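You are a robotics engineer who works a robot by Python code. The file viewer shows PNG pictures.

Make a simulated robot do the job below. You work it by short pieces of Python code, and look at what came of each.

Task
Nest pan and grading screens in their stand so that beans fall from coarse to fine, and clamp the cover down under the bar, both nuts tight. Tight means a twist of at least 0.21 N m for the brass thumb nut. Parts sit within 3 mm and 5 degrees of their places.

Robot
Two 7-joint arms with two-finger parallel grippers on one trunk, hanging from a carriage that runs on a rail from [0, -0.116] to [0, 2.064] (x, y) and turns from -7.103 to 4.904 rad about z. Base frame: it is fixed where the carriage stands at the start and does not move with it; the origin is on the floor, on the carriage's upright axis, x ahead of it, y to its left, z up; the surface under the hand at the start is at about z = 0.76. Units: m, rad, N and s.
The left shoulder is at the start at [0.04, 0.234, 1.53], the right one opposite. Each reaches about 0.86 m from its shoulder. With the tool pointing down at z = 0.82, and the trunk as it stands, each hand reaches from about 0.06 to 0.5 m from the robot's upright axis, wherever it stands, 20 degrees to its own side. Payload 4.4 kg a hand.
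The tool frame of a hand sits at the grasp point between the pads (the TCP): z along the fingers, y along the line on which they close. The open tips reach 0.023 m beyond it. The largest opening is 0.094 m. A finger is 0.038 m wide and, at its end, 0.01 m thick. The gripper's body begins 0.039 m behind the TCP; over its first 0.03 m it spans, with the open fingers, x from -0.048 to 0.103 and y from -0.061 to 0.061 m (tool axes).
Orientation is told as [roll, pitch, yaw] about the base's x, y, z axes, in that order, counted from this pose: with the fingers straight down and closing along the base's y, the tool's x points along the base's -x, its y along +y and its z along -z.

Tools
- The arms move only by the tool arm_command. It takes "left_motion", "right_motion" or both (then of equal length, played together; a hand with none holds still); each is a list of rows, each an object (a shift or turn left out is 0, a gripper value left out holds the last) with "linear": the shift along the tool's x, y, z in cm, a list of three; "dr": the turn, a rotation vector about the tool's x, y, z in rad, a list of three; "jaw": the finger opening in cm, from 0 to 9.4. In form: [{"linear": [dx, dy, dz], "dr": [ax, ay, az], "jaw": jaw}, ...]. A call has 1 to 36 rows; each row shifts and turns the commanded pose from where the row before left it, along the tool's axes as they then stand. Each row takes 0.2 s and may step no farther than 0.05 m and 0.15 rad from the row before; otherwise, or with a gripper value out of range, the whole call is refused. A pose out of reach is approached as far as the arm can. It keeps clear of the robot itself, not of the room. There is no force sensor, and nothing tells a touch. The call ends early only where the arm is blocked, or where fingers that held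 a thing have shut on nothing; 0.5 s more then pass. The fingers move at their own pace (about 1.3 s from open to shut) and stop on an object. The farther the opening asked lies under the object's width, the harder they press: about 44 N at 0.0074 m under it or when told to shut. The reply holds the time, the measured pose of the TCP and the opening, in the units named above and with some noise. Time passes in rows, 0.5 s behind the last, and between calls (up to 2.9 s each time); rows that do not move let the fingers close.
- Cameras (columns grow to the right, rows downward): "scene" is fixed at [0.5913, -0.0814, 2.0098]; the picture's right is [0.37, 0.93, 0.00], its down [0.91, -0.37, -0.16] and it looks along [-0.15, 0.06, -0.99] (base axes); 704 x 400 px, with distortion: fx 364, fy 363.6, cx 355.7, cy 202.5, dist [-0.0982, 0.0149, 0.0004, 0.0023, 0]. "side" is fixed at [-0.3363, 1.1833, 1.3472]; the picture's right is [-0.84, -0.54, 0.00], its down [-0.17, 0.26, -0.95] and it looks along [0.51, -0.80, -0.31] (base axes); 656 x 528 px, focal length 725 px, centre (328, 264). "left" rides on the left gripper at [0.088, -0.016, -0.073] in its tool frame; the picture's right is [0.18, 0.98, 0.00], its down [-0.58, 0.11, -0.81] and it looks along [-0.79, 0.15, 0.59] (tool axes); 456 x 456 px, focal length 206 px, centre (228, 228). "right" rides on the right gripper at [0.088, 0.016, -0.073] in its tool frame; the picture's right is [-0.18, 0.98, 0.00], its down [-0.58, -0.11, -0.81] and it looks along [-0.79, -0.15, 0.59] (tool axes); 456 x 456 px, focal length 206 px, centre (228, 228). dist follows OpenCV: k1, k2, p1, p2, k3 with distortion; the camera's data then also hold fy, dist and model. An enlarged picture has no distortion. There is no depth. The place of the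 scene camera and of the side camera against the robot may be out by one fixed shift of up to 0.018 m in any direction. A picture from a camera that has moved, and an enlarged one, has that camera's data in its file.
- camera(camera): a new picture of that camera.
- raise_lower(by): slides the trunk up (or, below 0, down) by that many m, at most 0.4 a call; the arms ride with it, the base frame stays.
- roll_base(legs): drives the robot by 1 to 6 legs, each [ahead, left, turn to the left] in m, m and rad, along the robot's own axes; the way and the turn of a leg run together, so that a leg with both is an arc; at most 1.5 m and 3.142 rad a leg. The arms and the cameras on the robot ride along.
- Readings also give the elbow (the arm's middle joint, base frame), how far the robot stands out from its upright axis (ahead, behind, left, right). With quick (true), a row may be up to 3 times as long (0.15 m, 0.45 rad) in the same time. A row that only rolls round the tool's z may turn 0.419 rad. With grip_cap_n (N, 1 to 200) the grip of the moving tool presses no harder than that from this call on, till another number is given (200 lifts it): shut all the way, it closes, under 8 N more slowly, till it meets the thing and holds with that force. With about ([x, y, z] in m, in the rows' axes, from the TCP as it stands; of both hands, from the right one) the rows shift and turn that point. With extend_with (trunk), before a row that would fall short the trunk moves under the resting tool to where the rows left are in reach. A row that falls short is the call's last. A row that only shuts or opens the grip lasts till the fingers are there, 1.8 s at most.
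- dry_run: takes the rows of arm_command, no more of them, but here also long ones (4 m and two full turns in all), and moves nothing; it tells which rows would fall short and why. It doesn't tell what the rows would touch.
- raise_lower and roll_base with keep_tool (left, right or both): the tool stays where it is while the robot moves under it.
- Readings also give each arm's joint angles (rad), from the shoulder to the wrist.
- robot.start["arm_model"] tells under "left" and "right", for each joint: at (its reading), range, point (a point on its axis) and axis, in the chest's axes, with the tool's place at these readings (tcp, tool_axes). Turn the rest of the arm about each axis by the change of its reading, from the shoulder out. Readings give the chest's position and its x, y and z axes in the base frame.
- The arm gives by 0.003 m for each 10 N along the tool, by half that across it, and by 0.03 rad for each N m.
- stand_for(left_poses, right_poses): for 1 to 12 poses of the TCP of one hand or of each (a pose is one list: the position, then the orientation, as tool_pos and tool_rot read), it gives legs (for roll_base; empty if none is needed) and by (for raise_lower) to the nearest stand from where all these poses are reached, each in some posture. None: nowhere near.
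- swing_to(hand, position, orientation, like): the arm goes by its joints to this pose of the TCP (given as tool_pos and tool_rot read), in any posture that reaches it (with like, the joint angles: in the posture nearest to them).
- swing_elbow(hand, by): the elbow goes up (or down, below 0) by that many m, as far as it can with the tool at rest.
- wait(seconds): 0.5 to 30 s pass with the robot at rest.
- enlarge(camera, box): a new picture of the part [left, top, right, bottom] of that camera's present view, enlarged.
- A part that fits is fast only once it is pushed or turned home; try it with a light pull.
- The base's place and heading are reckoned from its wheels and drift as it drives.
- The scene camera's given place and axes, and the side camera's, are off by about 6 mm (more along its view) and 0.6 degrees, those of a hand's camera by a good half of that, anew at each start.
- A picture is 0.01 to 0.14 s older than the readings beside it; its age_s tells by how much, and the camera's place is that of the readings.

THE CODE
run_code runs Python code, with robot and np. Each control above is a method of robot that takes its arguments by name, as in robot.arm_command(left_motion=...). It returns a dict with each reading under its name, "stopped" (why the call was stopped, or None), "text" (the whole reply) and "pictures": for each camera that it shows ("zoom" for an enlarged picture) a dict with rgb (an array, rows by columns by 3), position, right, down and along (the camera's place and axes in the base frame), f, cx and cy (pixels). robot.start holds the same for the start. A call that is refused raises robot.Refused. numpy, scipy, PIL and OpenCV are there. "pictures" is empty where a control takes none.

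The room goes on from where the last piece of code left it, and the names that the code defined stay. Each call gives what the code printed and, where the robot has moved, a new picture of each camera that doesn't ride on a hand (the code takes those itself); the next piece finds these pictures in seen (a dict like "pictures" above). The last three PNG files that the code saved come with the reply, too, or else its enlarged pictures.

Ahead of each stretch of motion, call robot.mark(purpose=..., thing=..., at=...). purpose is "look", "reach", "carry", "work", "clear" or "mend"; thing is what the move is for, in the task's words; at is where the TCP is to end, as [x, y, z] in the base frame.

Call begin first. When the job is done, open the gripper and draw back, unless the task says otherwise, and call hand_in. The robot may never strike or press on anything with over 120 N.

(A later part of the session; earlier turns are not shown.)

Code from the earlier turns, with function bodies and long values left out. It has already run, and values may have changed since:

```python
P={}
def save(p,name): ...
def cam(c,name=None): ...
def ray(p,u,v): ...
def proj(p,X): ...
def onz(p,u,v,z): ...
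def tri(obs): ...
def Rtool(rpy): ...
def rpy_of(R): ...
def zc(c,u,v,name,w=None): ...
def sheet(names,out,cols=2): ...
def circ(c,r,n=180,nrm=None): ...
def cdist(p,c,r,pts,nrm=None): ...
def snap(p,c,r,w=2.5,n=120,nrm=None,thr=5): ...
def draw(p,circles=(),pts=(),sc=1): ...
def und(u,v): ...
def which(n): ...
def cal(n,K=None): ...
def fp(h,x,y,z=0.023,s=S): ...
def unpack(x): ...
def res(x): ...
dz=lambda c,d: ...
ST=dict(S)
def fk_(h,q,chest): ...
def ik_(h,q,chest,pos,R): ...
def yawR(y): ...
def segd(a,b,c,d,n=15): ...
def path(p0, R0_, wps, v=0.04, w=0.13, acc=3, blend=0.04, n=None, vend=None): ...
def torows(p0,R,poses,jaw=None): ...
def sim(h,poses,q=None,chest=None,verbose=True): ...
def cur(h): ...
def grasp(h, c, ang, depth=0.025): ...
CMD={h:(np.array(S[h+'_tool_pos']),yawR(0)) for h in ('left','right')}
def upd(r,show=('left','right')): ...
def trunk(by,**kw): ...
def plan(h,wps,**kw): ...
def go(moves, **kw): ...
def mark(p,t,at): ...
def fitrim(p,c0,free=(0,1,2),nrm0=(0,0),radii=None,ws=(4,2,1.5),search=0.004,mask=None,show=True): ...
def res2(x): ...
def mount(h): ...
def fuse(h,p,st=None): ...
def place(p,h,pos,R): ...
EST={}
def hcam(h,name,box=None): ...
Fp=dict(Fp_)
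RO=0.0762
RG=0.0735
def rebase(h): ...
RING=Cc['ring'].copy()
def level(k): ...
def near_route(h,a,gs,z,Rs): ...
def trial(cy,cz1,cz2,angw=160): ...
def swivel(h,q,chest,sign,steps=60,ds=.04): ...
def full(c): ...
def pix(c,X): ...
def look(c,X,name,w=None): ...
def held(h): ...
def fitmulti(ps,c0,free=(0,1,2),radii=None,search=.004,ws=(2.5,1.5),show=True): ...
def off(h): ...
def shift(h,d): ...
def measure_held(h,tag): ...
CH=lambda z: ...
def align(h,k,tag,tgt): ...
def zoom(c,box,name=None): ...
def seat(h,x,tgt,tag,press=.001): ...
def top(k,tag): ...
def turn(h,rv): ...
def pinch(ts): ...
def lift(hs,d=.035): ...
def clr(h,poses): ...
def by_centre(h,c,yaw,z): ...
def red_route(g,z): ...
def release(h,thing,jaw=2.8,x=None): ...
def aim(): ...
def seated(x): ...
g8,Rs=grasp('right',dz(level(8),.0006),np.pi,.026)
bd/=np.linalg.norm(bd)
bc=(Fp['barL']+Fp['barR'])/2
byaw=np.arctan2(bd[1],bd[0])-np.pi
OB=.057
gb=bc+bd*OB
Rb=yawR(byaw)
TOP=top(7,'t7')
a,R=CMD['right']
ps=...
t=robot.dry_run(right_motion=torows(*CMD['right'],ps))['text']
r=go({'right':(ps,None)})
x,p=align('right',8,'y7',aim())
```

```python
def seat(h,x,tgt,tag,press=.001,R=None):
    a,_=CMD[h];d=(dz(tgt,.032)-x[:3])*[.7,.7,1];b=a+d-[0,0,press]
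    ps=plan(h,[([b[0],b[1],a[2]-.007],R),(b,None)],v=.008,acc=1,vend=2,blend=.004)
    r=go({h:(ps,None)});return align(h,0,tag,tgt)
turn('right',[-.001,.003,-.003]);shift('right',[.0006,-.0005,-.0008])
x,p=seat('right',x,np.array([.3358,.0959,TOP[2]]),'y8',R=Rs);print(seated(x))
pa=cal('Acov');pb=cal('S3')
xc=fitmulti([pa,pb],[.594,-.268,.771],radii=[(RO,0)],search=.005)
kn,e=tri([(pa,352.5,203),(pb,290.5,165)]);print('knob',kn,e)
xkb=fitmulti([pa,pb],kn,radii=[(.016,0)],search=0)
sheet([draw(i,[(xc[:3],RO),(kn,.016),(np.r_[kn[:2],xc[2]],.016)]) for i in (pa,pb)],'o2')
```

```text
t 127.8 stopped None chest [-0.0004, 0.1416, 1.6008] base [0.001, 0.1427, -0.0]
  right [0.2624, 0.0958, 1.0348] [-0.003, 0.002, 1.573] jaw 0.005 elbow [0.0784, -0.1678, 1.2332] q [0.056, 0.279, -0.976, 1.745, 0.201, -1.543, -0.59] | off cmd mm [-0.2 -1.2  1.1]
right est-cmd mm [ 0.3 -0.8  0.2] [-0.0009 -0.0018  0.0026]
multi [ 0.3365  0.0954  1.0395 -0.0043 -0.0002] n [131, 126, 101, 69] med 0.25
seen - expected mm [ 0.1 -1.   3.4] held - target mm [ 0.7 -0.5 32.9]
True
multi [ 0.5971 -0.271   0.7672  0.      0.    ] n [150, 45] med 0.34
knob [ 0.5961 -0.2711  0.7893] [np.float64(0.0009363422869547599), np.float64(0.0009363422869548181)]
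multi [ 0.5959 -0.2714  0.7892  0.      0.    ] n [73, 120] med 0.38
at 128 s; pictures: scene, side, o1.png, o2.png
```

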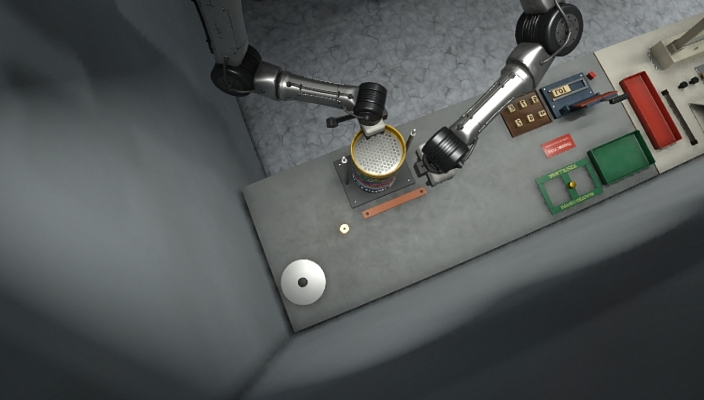

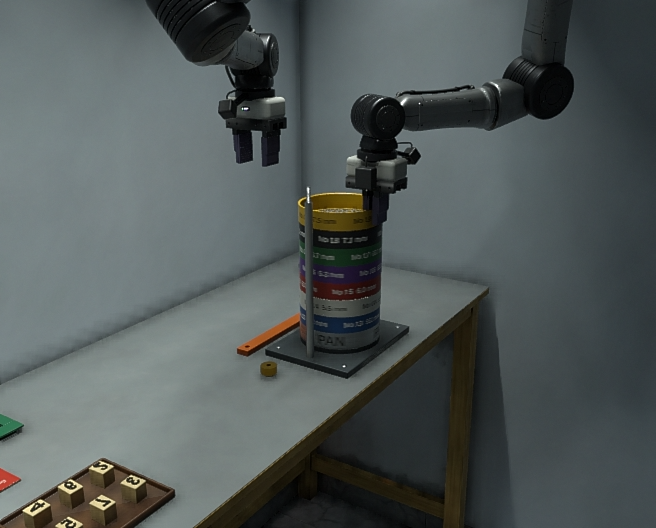

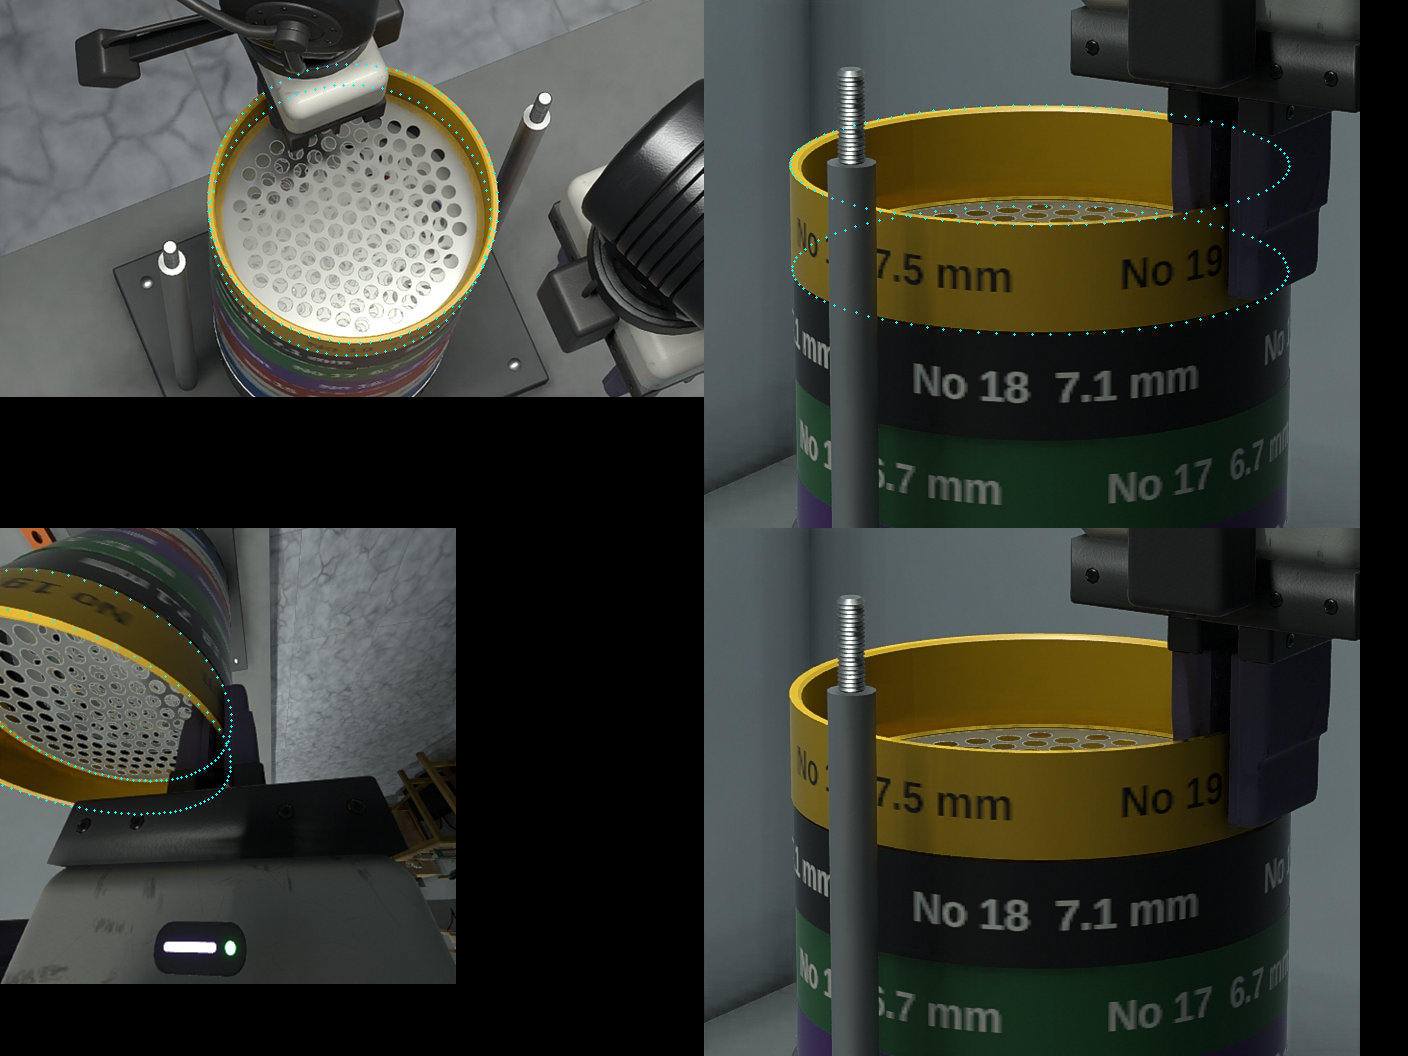

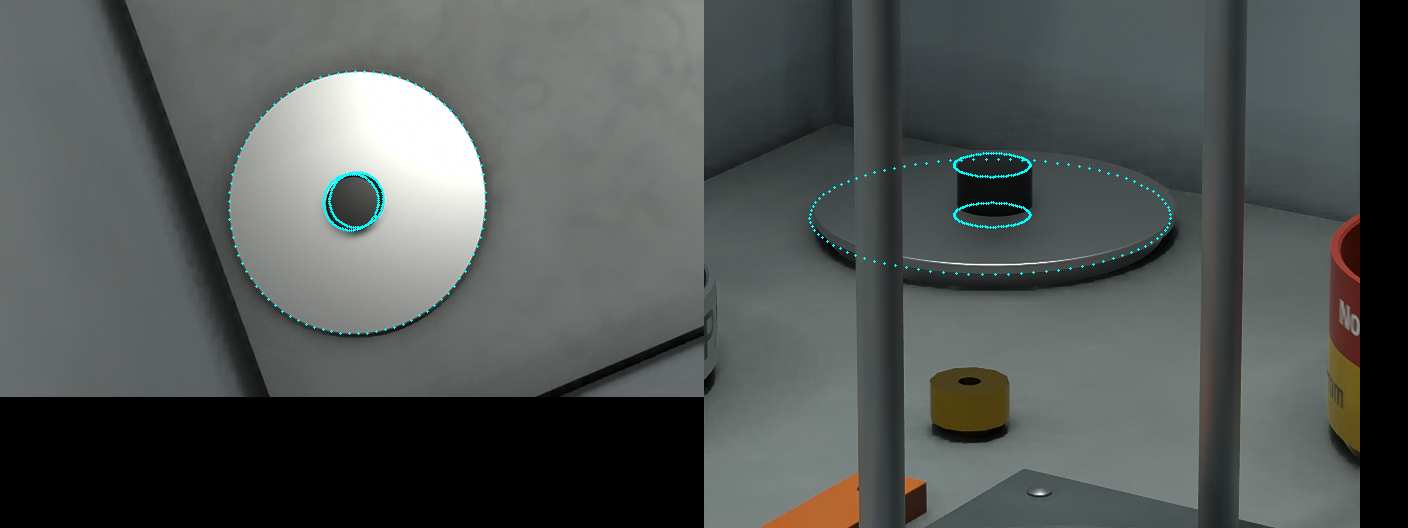

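```python
release('right','grading screen No 19',x=x)
gc=np.array([.5958,-.2714,.7975]);Rc=yawR(np.radians(15));a,R=CMD['right']
ps=plan('right',[([a[0],a[1],1.138],None),([gc[0],gc[1],1.145],Rc)],blend=.03);sim('right',ps)
t=robot.dry_run(right_motion=torows(*CMD['right'],ps))['text'];print(t);assert t.startswith('every')
mark('reach','cover',gc)
r=go({'right':(ps,{4:5.4})});assert not r['stopped']
TOP=top(8,'t8')
for h in CMD: sim(h,[(dz(CMD[h][0],-.305),CMD[h][1])],chest=CH(1.296))
r=trunk(-.305);assert not r['stopped']
p=hcam('left','Lbar1');q=hcam('right','Rc1');off('left');off('right')
def barpts(c,d,z=0):
    n=np.cross(d,[0,0,1]);return [dz(c,z)+d*i*.118+n*j*.0127 for i in(-1,1) for j in(-1,1)]
sheet([draw(p,[(Fp['barL'],.0052),(Fp['barR'],.0052)],barpts(bc,bd),sc=2),draw(q,[(kn,.016),(np.r_[kn[:2],.7715],RO)],sc=2)],'o1')
sheet([look('scene',[.44,.15,.85],'Ax',130)['rgb'],look('side',[.44,.15,.83],'Sx',130)['rgb']],'o2')
```

```text
t 128.8 stopped None chest [-0.0004, 0.1416, 1.6008] base [0.001, 0.1427, -0.0]
  right [0.2623, 0.0957, 1.0348] [-0.003, 0.002, 1.573] jaw 0.028 elbow [0.0784, -0.1678, 1.2332] q [0.056, 0.281, -0.976, 1.745, 0.199, -1.543, -0.59] | off cmd mm [-0.3 -1.3  1.1]
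right 18 rows err 0.0000 post dist up/fore/hand/cam [0.336 0.17  0.055 0.08 ] elbow min [ 0.078 -0.236  1.235] end [ 0.273 -0.233  1.342] q [ 0.65  0.4  -0.22  0.93  0.45 -1.55 -0.34]
every row is in reach
t 132.9 stopped None chest [-0.0004, 0.1415, 1.6009] base [0.001, 0.1427, -0.0]
  right [0.5929, -0.2709, 1.1464] [0.006, 0.0, 0.26] jaw 0.0542 elbow [0.2725, -0.2339, 1.342] q [0.642, 0.412, -0.227, 0.939, 0.469, -1.552, -0.332] | off cmd mm [-2.9  0.5  1.4]
multi [ 0.3362  0.0954  1.0385 -0.0033 -0.0002] n [128, 139, 128, 81] med 0.25
level 8 off mm [ 0.2 -0.3  0.6]
left 1 rows err 0.0000 post dist up/fore/hand/cam [0.259 0.104 0.128 0.126] elbow min [0.32  0.464 1.061] end [0.32  0.464 1.061] q [ 0.86  0.32 -1.44  1.49  0.91 -1.42 -0.38]
right 1 rows err 0.0000 post dist up/fore/hand/cam [0.228 0.235 0.371 0.336] elbow min [ 0.273 -0.235  1.038] end [ 0.273 -0.235  1.038] q [ 0.65  0.41 -0.23  0.93  0.46 -1.55 -0.33]
t 137.1 stopped None chest [-0.001, 0.1433, 1.2976] base [0.001, 0.1426, -0.0]
  left [0.4592, 0.1781, 0.8294] [0.002, -0.001, -1.559] jaw 0.0462 elbow [0.3179, 0.4664, 1.0603] q [0.853, 0.318, -1.442, 1.499, 0.901, -1.417, -0.37] | off cmd mm [-2.9  0.8 -0.6]
  right [0.5943, -0.2711, 0.8422] [0.006, 0.0, 0.263] jaw 0.0542 elbow [0.2732, -0.2349, 1.0366] q [0.637, 0.405, -0.208, 0.946, 0.452, -1.559, -0.339] | off cmd mm [-1.5  0.3  2.2]
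left est-cmd mm [-3.1  0.5 -1.1] [-0.0008 -0.0009  0.0049]
right est-cmd mm [-2.   0.6  2. ] [0.0046 0.0008 0.0001]
at 137 s; pictures: scene, side, o1.png, o2.png
```

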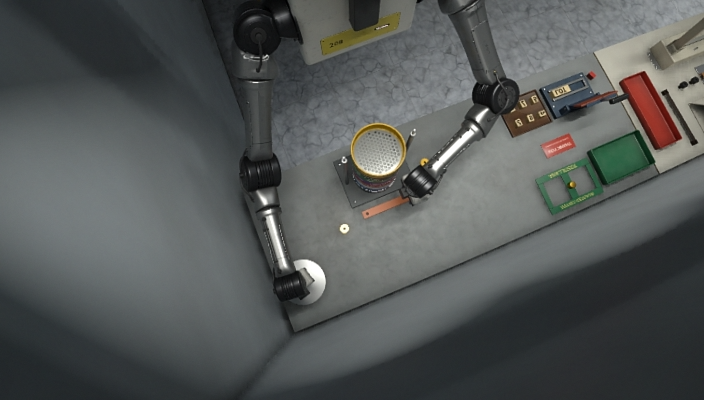

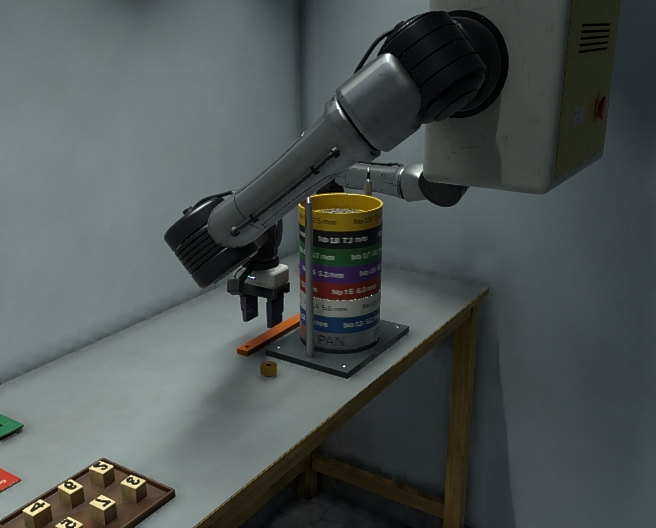

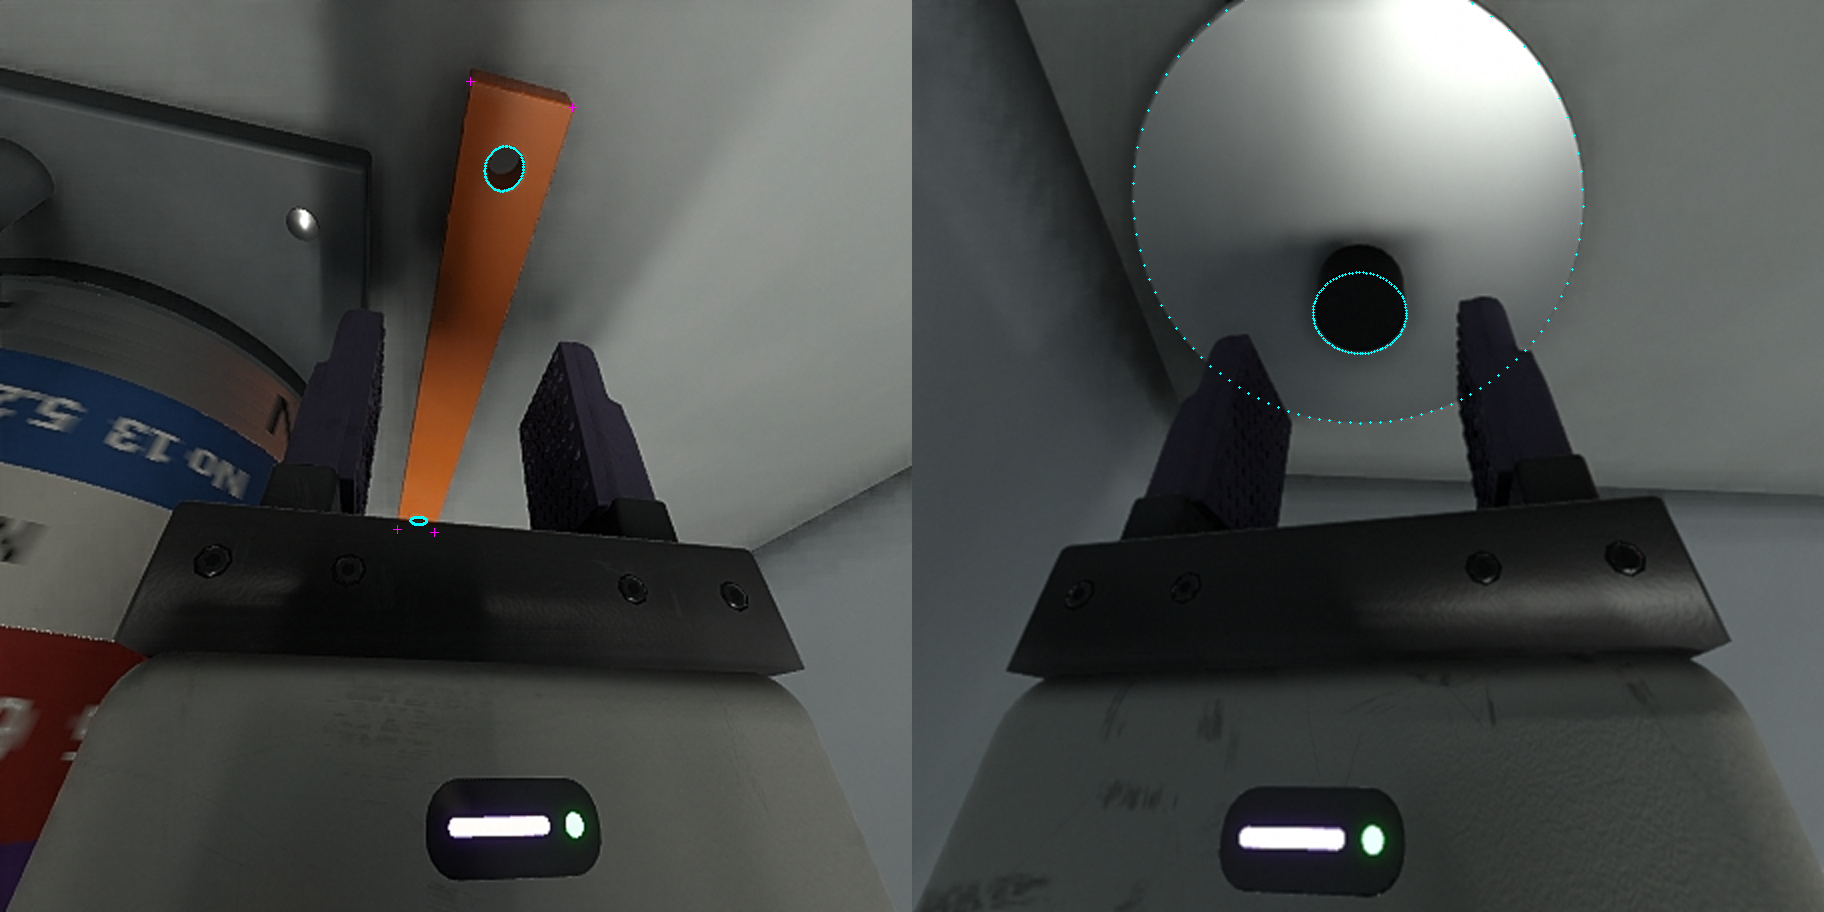

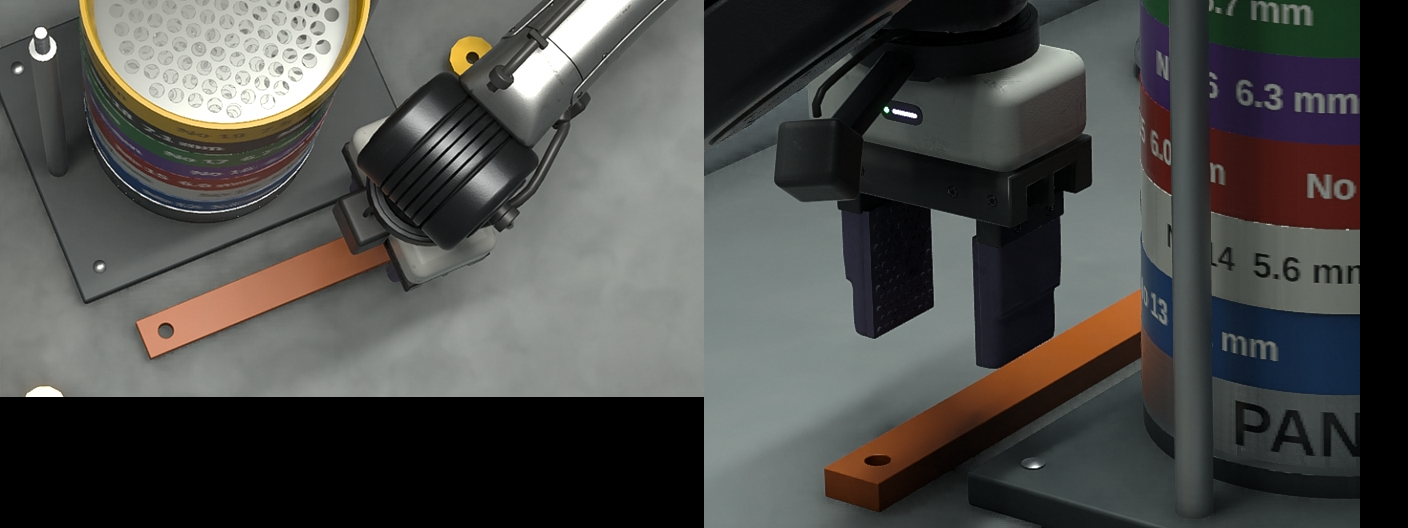

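```python
print(onz(p,371/2,163/2,.7725))
shift('left',[-.0026,.0004,-.0006]);shift('right',[-.0012,.0003,.0012]);turn('left',[0,0,.003]);turn('right',[.002,0,0])
gb[2]=.7838
pl=plan('left',[(dz(gb,.02),Rb),(gb,None)],v=.016,acc=2,n=5);pr=plan('right',[(dz(gc,.02),Rc),(gc,None)],v=.016,acc=2,n=5)
mark('reach','cover and bar',gc)
r=go({'left':(pl,4.0),'right':(pr,None)});assert not r['stopped']
p=hcam('left','Lbar2');q=hcam('right','Rc2');dl=off('left');dr=off('right')
sheet([draw(p,[(Fp['barL'],.0052)],barpts(bc,bd),sc=2),draw(q,[(kn,.016),(np.r_[kn[:2],.7715],RO)],sc=2)],'o1')
if np.abs(dl).max()<.0018 and np.abs(dr).max()<.002:
    r=go({'left':([CMD['left']],0),'right':([CMD['right']],0)})
    p=hcam('left','Lbar3');q=hcam('right','Rc3');off('left');off('right')
sheet([p['rgb'],q['rgb'],look('side',[.46,.18,.79],'Sx',110)['rgb']],'o2',3)
```

```text
[0.4266 0.2176 0.7725]
t 138.6 stopped None chest [-0.001, 0.1434, 1.2975] base [0.001, 0.1427, -0.0]
  left [0.4623, 0.1786, 0.7818] [-0.002, 0.0, -1.569] jaw 0.0403 elbow [0.3071, 0.4498, 1.0443] q [0.81, 0.274, -1.461, 1.356, 0.871, -1.323, -0.438] | off cmd mm [ 0.2  1.3 -2. ]
  right [0.5968, -0.2713, 0.7959] [0.006, -0.002, 0.263] jaw 0.0542 elbow [0.2822, -0.2183, 1.0392] q [0.674, 0.367, -0.223, 0.745, 0.436, -1.405, -0.387] | off cmd mm [ 1.   0.1 -1.6]
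left est-cmd mm [ 0.5  0.3 -1.3] [-0.      0.0027 -0.0046]
right est-cmd mm [ 0.1  0.8 -1.1] [ 0.0052 -0.0002 -0.0002]
t 139.5 stopped None chest [-0.001, 0.1433, 1.2975] base [0.001, 0.1426, -0.0]
  left [0.4624, 0.1786, 0.782] [-0.002, 0.0, -1.569] jaw 0.025 elbow [0.3071, 0.4498, 1.0443] q [0.81, 0.274, -1.461, 1.356, 0.871, -1.323, -0.438] | off cmd mm [ 0.3  1.3 -1.8]
  right [0.5969, -0.2715, 0.7962] [-0.001, 0.004, 0.262] jaw 0.0309 elbow [0.2822, -0.2183, 1.0392] q [0.675, 0.367, -0.227, 0.745, 0.431, -1.407, -0.384] | off cmd mm [ 1.1 -0.1 -1.3]
left est-cmd mm [ 0.5  0.3 -1.1] [ 0.0001  0.0029 -0.0047]
right est-cmd mm [ 0.2  0.4 -0.7] [-0.0015  0.0029  0.0001]
at 140 s; pictures: scene, side, o1.png, o2.png
```

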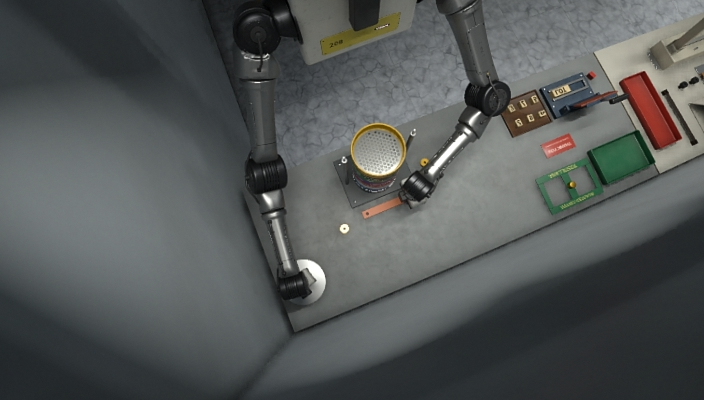

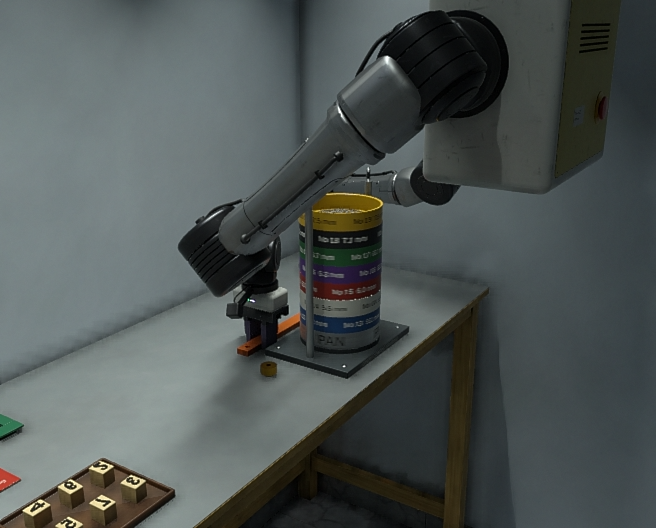

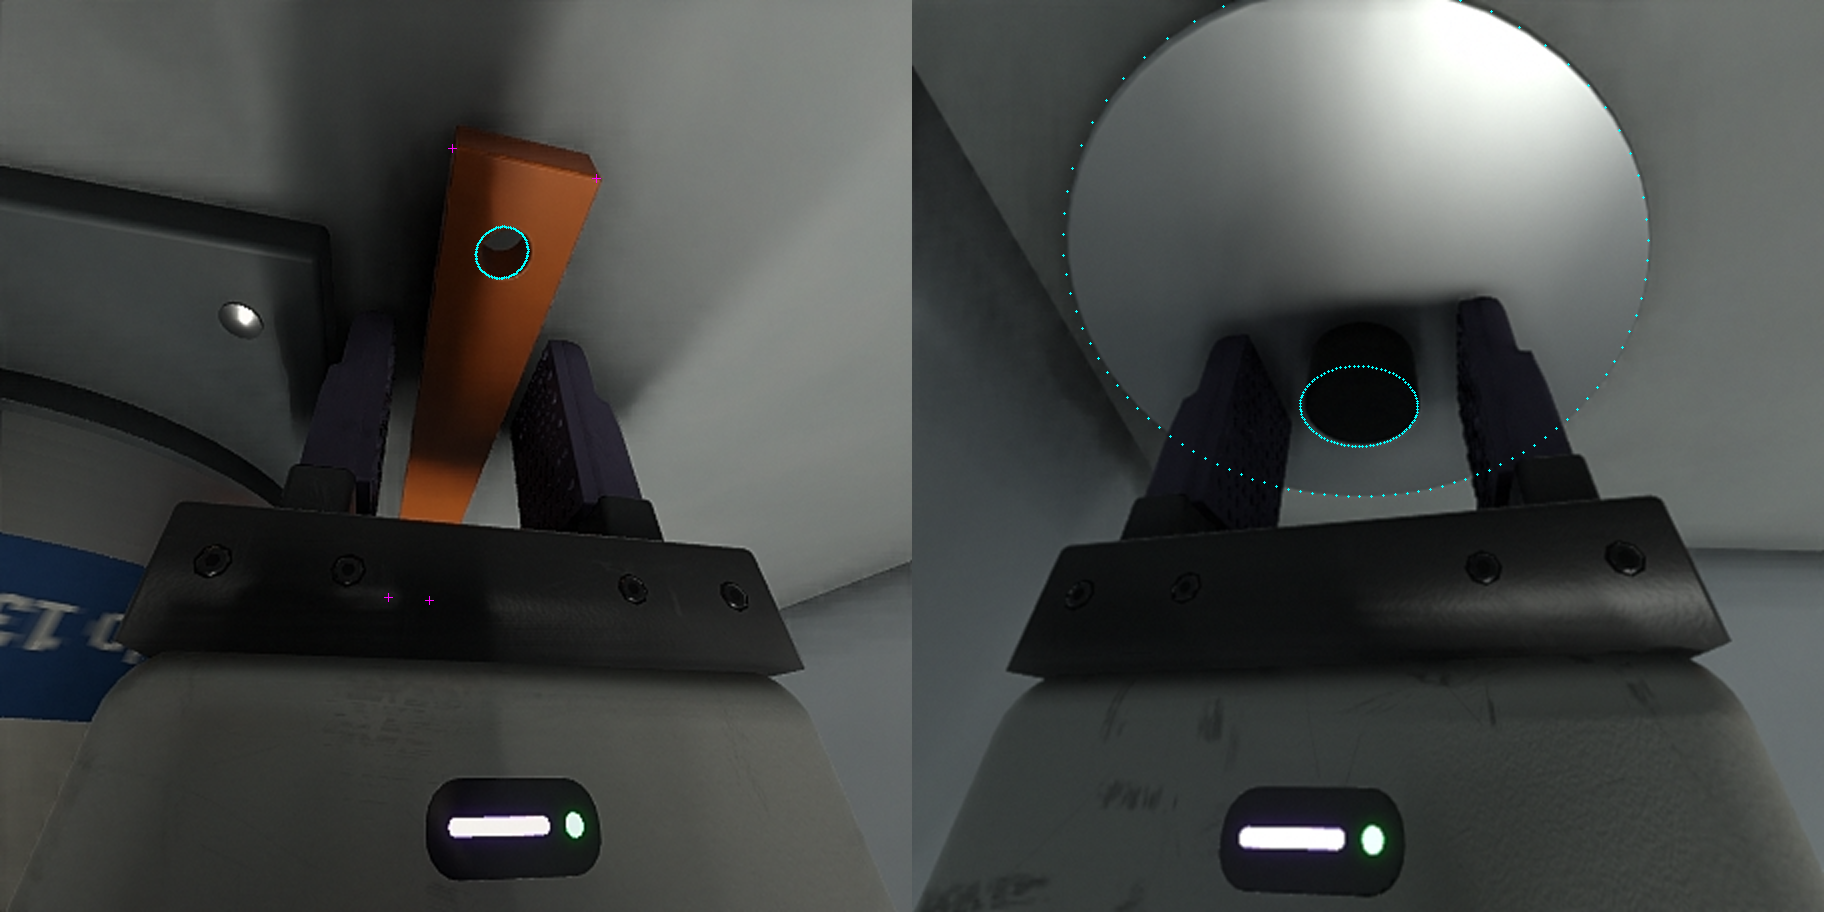

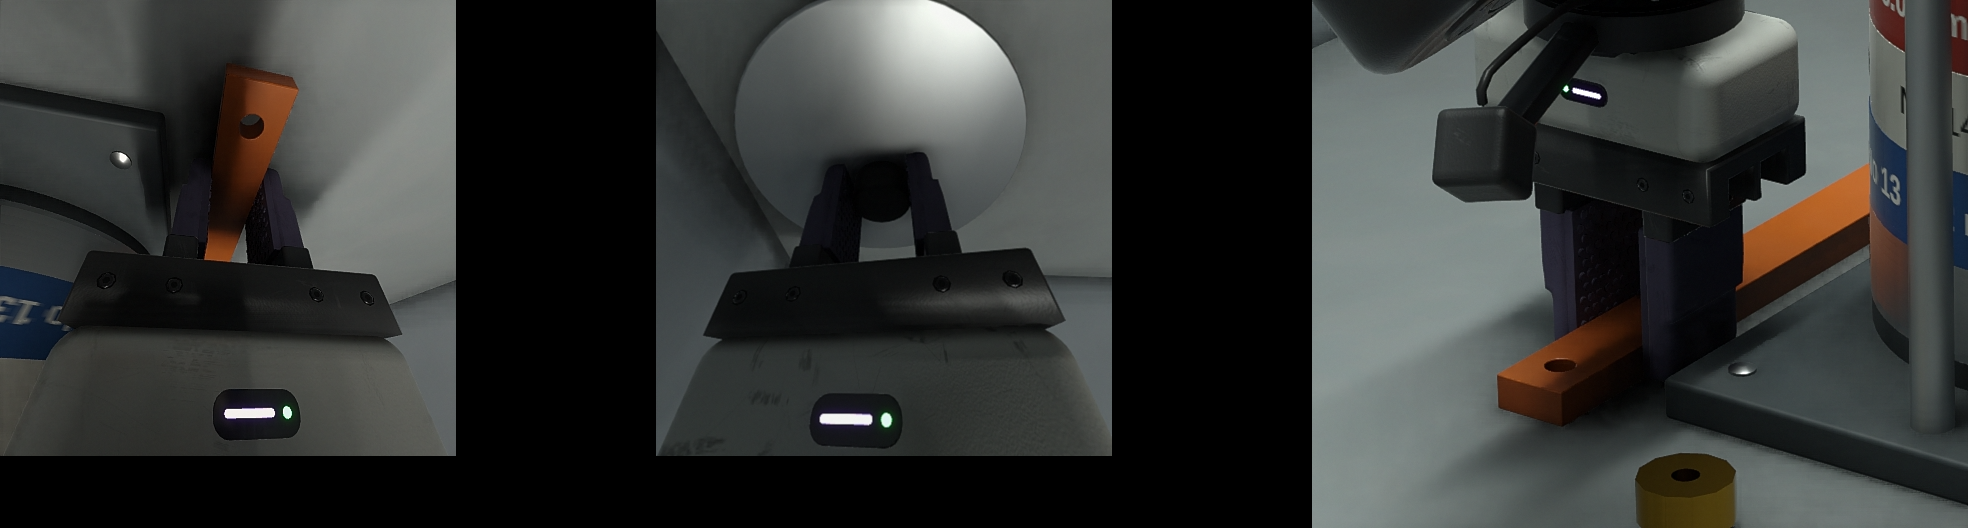

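```python
shift('left',[.0003,.0002,-.0007]);shift('right',[0,.0003,-.0006]);turn('left',[0,.001,-.002])
gcs=np.r_[RING[:2],TOP[2]+(.7968-.7675)]
mark('carry','cover',gcs)
r=go({'left':(plan('left',[(CMD['left'][0]+[.008,0,.035],None)],v=.012,acc=2),None),'right':(plan('right',[(CMD['right'][0]+[0,0,.035],None)],v=.012,acc=2),None)})
p=hcam('left','Lbar4');q=hcam('right','Rc4');off('left');off('right')
e=P['Lbar3']['tcp'];HB=[e[1].T@(Fp[k]-e[0]) for k in('barL','barR')];print(HB)
def holes(): e=EST['left'];return [e[0]+e[1]@h for h in HB]
def bardraw(p,sc=1,H=None):
    H=H or holes();d=H[0]-H[1];d/=np.linalg.norm(d);c=(H[0]+H[1])/2
    return draw(p,[(H[0],.0053),(H[1],.0053)],barpts(c,d)+barpts(c,d,-.012),sc)
sheet([bardraw(p),q['rgb'],bardraw(look('side',[.46,.16,.80],'Sx',110)),bardraw(look('scene',[.46,.12,.80],'Ax',120))],'o2',2)
```

```text
t 140.9 stopped None chest [-0.0012, 0.1434, 1.2975] base [0.001, 0.1426, -0.0]
  left [0.4698, 0.1763, 0.8182] [-0.002, 0.001, -1.569] jaw 0.025 elbow [0.3194, 0.456, 1.058] q [0.85, 0.295, -1.436, 1.429, 0.899, -1.395, -0.419] | off cmd mm [-0.6 -1.2  0.1]
  right [0.5953, -0.2707, 0.8335] [-0.001, 0.004, 0.262] jaw 0.0309 elbow [0.2738, -0.2306, 1.0358] q [0.646, 0.396, -0.215, 0.904, 0.443, -1.529, -0.346] | off cmd mm [-0.5  0.4  1.6]
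left est-cmd mm [-0.6 -0.7  0.5] [ 0.0015  0.0008 -0.0019]
right est-cmd mm [-1.4  0.6  0.8] [-0.0017  0.0037  0.0001]
[array([ 0.0449, -0.0007,  0.0111]), array([-0.1595,  0.0003,  0.0108])]
at 141 s; pictures: scene, side, o2.png
```

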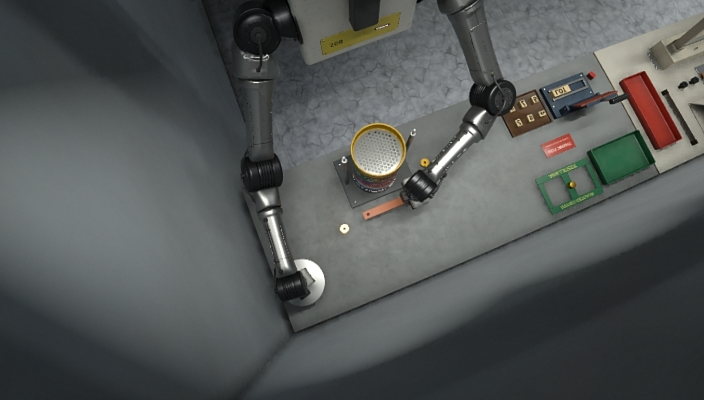

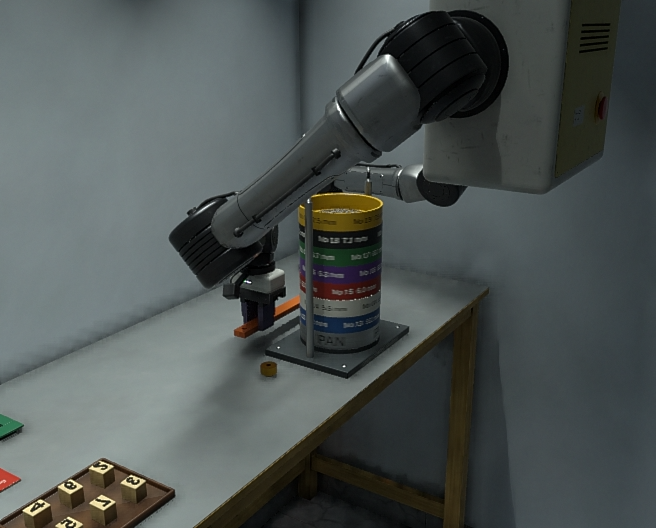

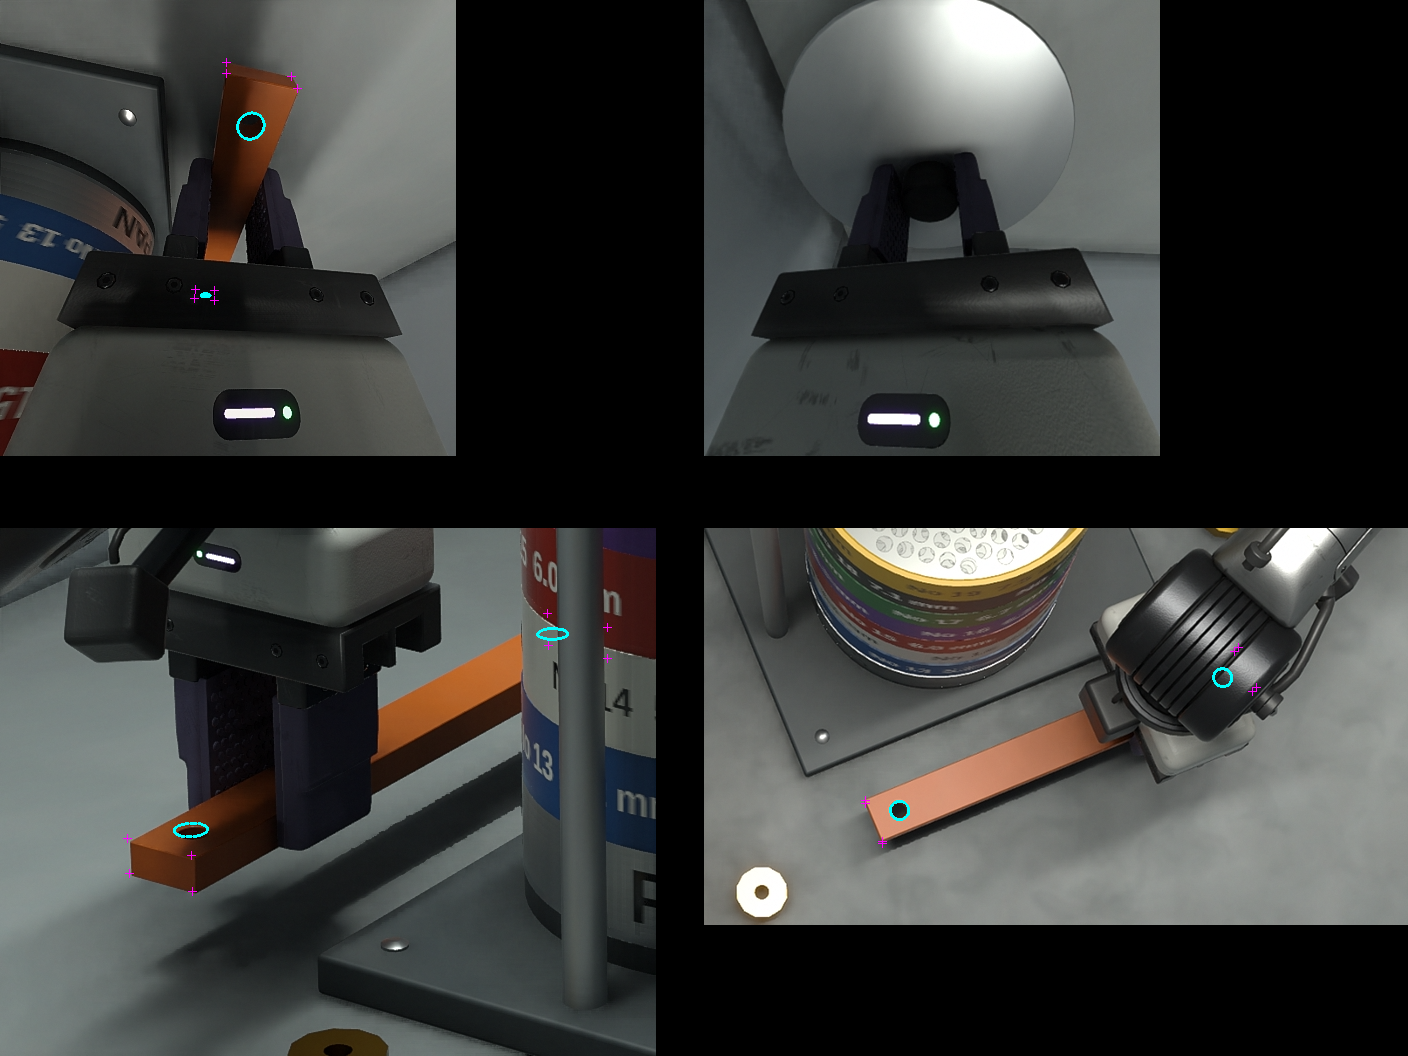

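```python
r=trunk(.305);assert not r['stopped']
Rc2=yawR(np.radians(15))
ps=plan('right',[([.345,-.10,1.152],Rc2),([gcs[0],gcs[1]+.001,1.154],None),(dz(gcs,.022),None)],blend=.035,v=.033,vend=4);q=sim('right',ps)
RG_=RG;RG=0;c_=clr('right',ps);RG=RG_;assert c_>.014
t=robot.dry_run(right_motion=torows(*CMD['right'],ps))['text'];print(t);assert t.startswith('every')
qq=np.array(ST['right_joint angles']);ym=0
for a_,R_ in ps: qq,_=ik_('right',qq,CH(1.602),a_,R_);ym=min(ym,fk_('right',qq,CH(1.602))[2][3][1])
assert ym>-.292
r=go({'right':(ps,None)});assert not r['stopped']
def cover(tag):
    q=hcam('right','R'+tag);off('right');c=EST['right'][0]+EST['right'][1]@[0,0,.0253-.002]
    ps=[look('scene',c,'A'+tag,130),look('side',dz(c,-.02),'S'+tag,110)]
    x=fitmulti(ps,c,free=(0,1,2),radii=[(RO,0),(RO,-.0035)],search=.004);print('cover - top mm',((x[:3]-TOP)*1000).round(1))
    sheet([draw(i,[(x[:3],RO),(TOP,RO)]) for i in ps+[q]]+[ps[1]['rgb']],'o1');return x
x=cover('c7')
```

```text
t 145.4 stopped None chest [0.0002, 0.1418, 1.6001] base [0.001, 0.1427, -0.0]
  left [0.4698, 0.1773, 1.1232] [-0.002, 0.001, -1.569] jaw 0.025 elbow [0.3203, 0.4574, 1.36] q [0.855, 0.295, -1.445, 1.431, 0.904, -1.389, -0.415] | off cmd mm [-0.6 -0.2  0.1]
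  right [0.5947, -0.2713, 1.1372] [-0.001, 0.004, 0.262] jaw 0.0309 elbow [0.2736, -0.2291, 1.3366] q [0.646, 0.394, -0.211, 0.904, 0.442, -1.529, -0.347] | off cmd mm [-1.1 -0.2  0.3]
right 21 rows err 0.0001 post dist up/fore/hand/cam [0.309 0.18  0.066 0.134] elbow min [ 0.05  -0.236  1.225] end [ 0.066 -0.087  1.225] q [ 0.    0.03 -0.59  1.77  0.03 -1.75  0.34]
screen-post clearance 0.0175
every row is in reach
t 149.8 stopped None chest [0.0002, 0.1418, 1.6002] base [0.001, 0.1427, -0.0]
  right [0.3341, 0.0971, 1.0896] [-0.003, 0.0, 0.261] jaw 0.0309 elbow [0.064, -0.088, 1.2253] q [0.002, 0.038, -0.6, 1.765, 0.031, -1.744, 0.346] | off cmd mm [-1.9  1.4 -0.2]
right est-cmd mm [-1.2  1.  -0.7] [-0.003  -0.0013 -0.0008]
multi [0.3342 0.096  1.0657 0.     0.    ] n [96, 111, 67, 47] med 0.56
cover - top mm [-2.   0.6 27.2]
at 150 s; pictures: scene, side, o1.png
```

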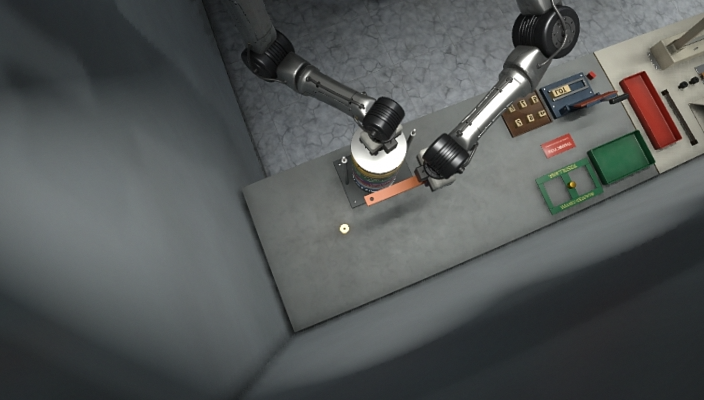

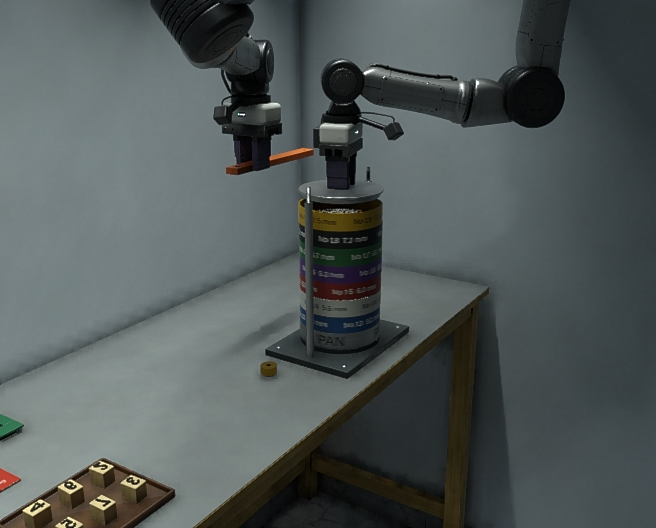

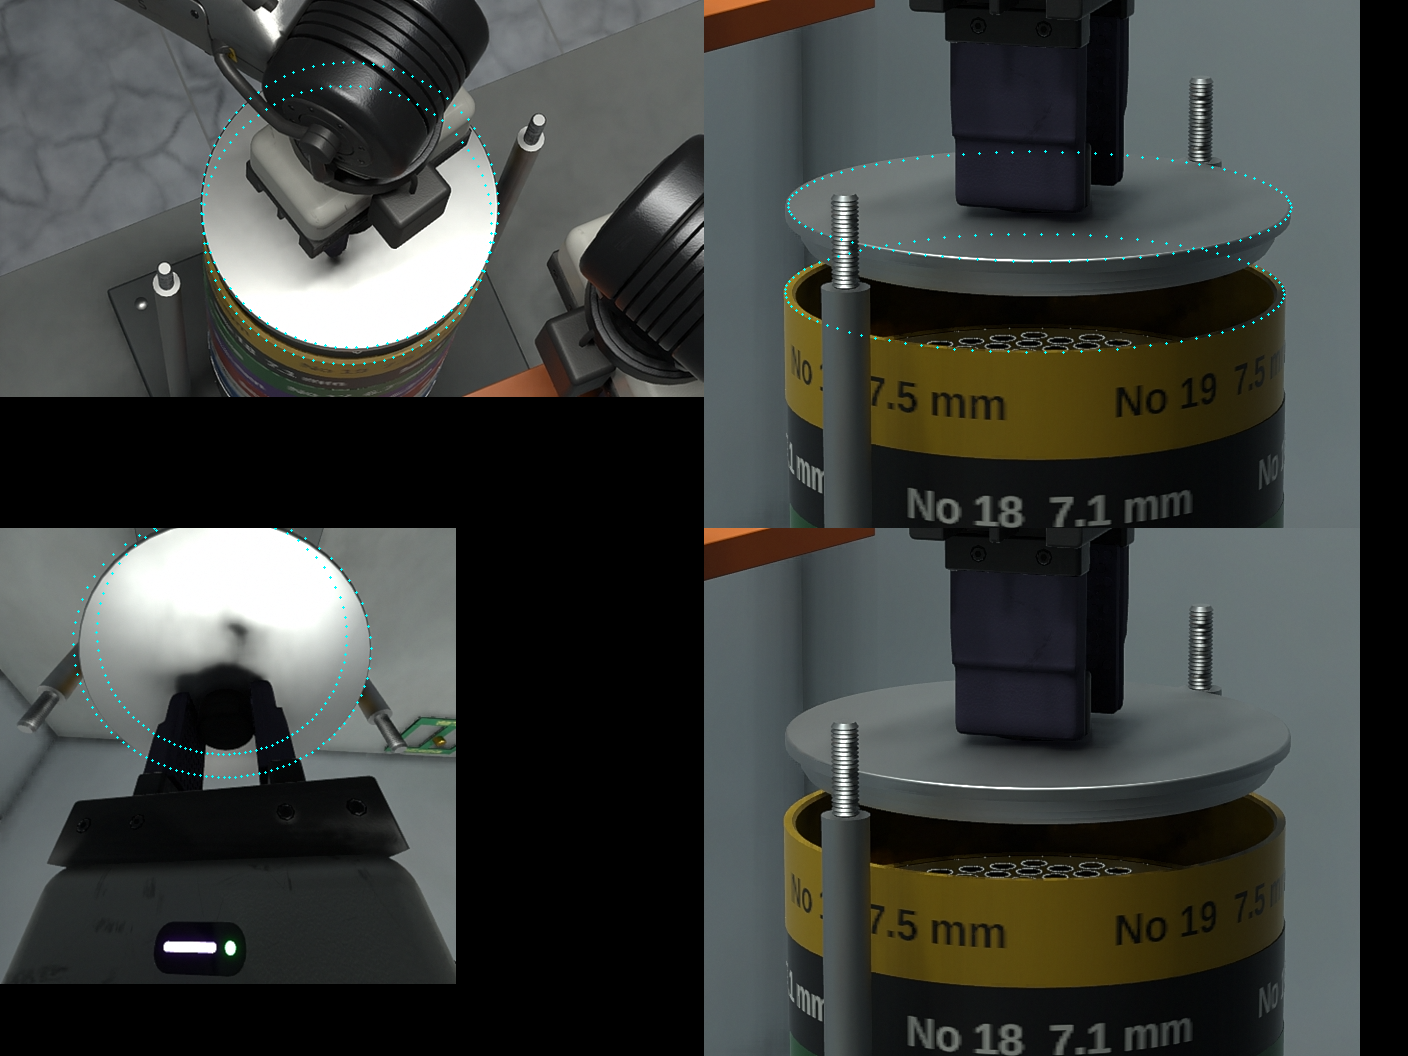

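```python
a,R=CMD['right'];b=a+[.0012,-.0005,-.0255]
r=go({'right':(plan('right',[([b[0],b[1],a[2]-.007],None),(b,None)],v=.008,acc=1,vend=2,blend=.004),None)})
x=cover('c8')
a,R=CMD['right']
for yw in (0,45,90):
  for cz in (1.44,):
    gn=np.r_[Fp['nutR'][:2],.787];Rn=yawR(np.radians(yw));print(yw,cz)
    q=sim('right',path(a,R,[([a[0],a[1],1.135],None),([.37,-.075,1.135],Rn),([gn[0],gn[1],1.135],Rn),(dz(gn,.04+1.6-cz),None)]))
    q=sim('right',path(dz(gn,.04),Rn,[(gn,None)]),q=q,chest=CH(cz))
    for cz3 in (1.6,):
        q3=sim('right',path(dz(gn,cz3-cz),Rn,[([gn[0]-.02,gn[1],1.14],None),([.336,-.0066,1.14],None),([.336,-.0066,1.10],None)]),q=q,chest=CH(cz3))
```

```text
t 151.0 stopped None chest [0.0003, 0.1417, 1.6004] base [0.001, 0.1426, -0.0]
  right [0.3368, 0.0959, 1.0677] [-0.001, 0.001, 0.261] jaw 0.0309 elbow [0.0677, -0.0901, 1.2241] q [0.002, 0.04, -0.599, 1.696, 0.035, -1.677, 0.34] | off cmd mm [-0.4  0.7  3.4]
right est-cmd mm [-0.4  0.2  3. ] [-0.0012  0.0012 -0.0003]
multi [0.3357 0.0952 1.0424 0.     0.    ] n [97, 119, 95, 60] med 0.63
cover - top mm [-0.5 -0.1  3.9]
0 1.44
right 15 rows err 0.0001 post dist up/fore/hand/cam [0.261 0.137 0.055 0.088] elbow min [ 0.065 -0.164  1.226] end [ 0.176 -0.13   1.252] q [ 0.29  0.12 -0.29  1.09  0.2  -1.34  0.2 ]
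right 4 rows err 0.0000 post dist up/fore/hand/cam [0.182 0.09  0.16  0.088] elbow min [ 0.178 -0.128  1.092] end [ 0.193 -0.119  1.098] q [ 0.34  0.1  -0.29  0.88  0.2  -1.19  0.17]
right 12 rows err 0.0000 post dist up/fore/hand/cam [0.253 0.124 0.013 0.084] elbow min [ 0.037 -0.152  1.227] end [ 0.037 -0.133  1.227] q [-0.09  0.14 -0.38  1.91  0.1  -1.77  0.41]
45 1.44
right 15 rows err 0.0001 post dist up/fore/hand/cam [0.28  0.147 0.055 0.123] elbow min [ 0.067 -0.229  1.226] end [ 0.189 -0.167  1.263] q [ 0.34  0.24 -0.53  1.09  0.39 -1.3  -0.44]
right 4 rows err 0.0000 post dist up/fore/hand/cam [0.194 0.103 0.16  0.151] elbow min [ 0.19  -0.163  1.103] end [ 0.204 -0.147  1.106] q [ 0.38  0.19 -0.54  0.88  0.38 -1.16 -0.49]
right 12 rows err 0.0000 post dist up/fore/hand/cam [0.269 0.133 0.013 0.108] elbow min [ 0.072 -0.211  1.241] end [ 0.072 -0.199  1.241] q [ 0.02  0.34 -0.59  1.91  0.29 -1.73 -0.13]
90 1.44
right 20 rows err 0.0001 post dist up/fore/hand/cam [0.299 0.156 0.052 0.123] elbow min [ 0.067 -0.279  1.226] end [ 0.206 -0.195  1.279] q [ 0.41  0.33 -0.76  1.09  0.55 -1.24 -1.1 ]
right 4 rows err 0.0000 post dist up/fore/hand/cam [0.204 0.113 0.16  0.16 ] elbow min [ 0.207 -0.19   1.117] end [ 0.217 -0.169  1.118] q [ 0.44  0.26 -0.77  0.88  0.55 -1.11 -1.17]
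right 12 rows err 0.0000 post dist up/fore/hand/cam [0.283 0.141 0.013 0.108] elbow min [ 0.113 -0.257  1.265] end [ 0.113 -0.246  1.265] q [ 0.15  0.48 -0.8   1.91  0.44 -1.65 -0.71]
at 151 s; pictures: scene, side, o1.png
```

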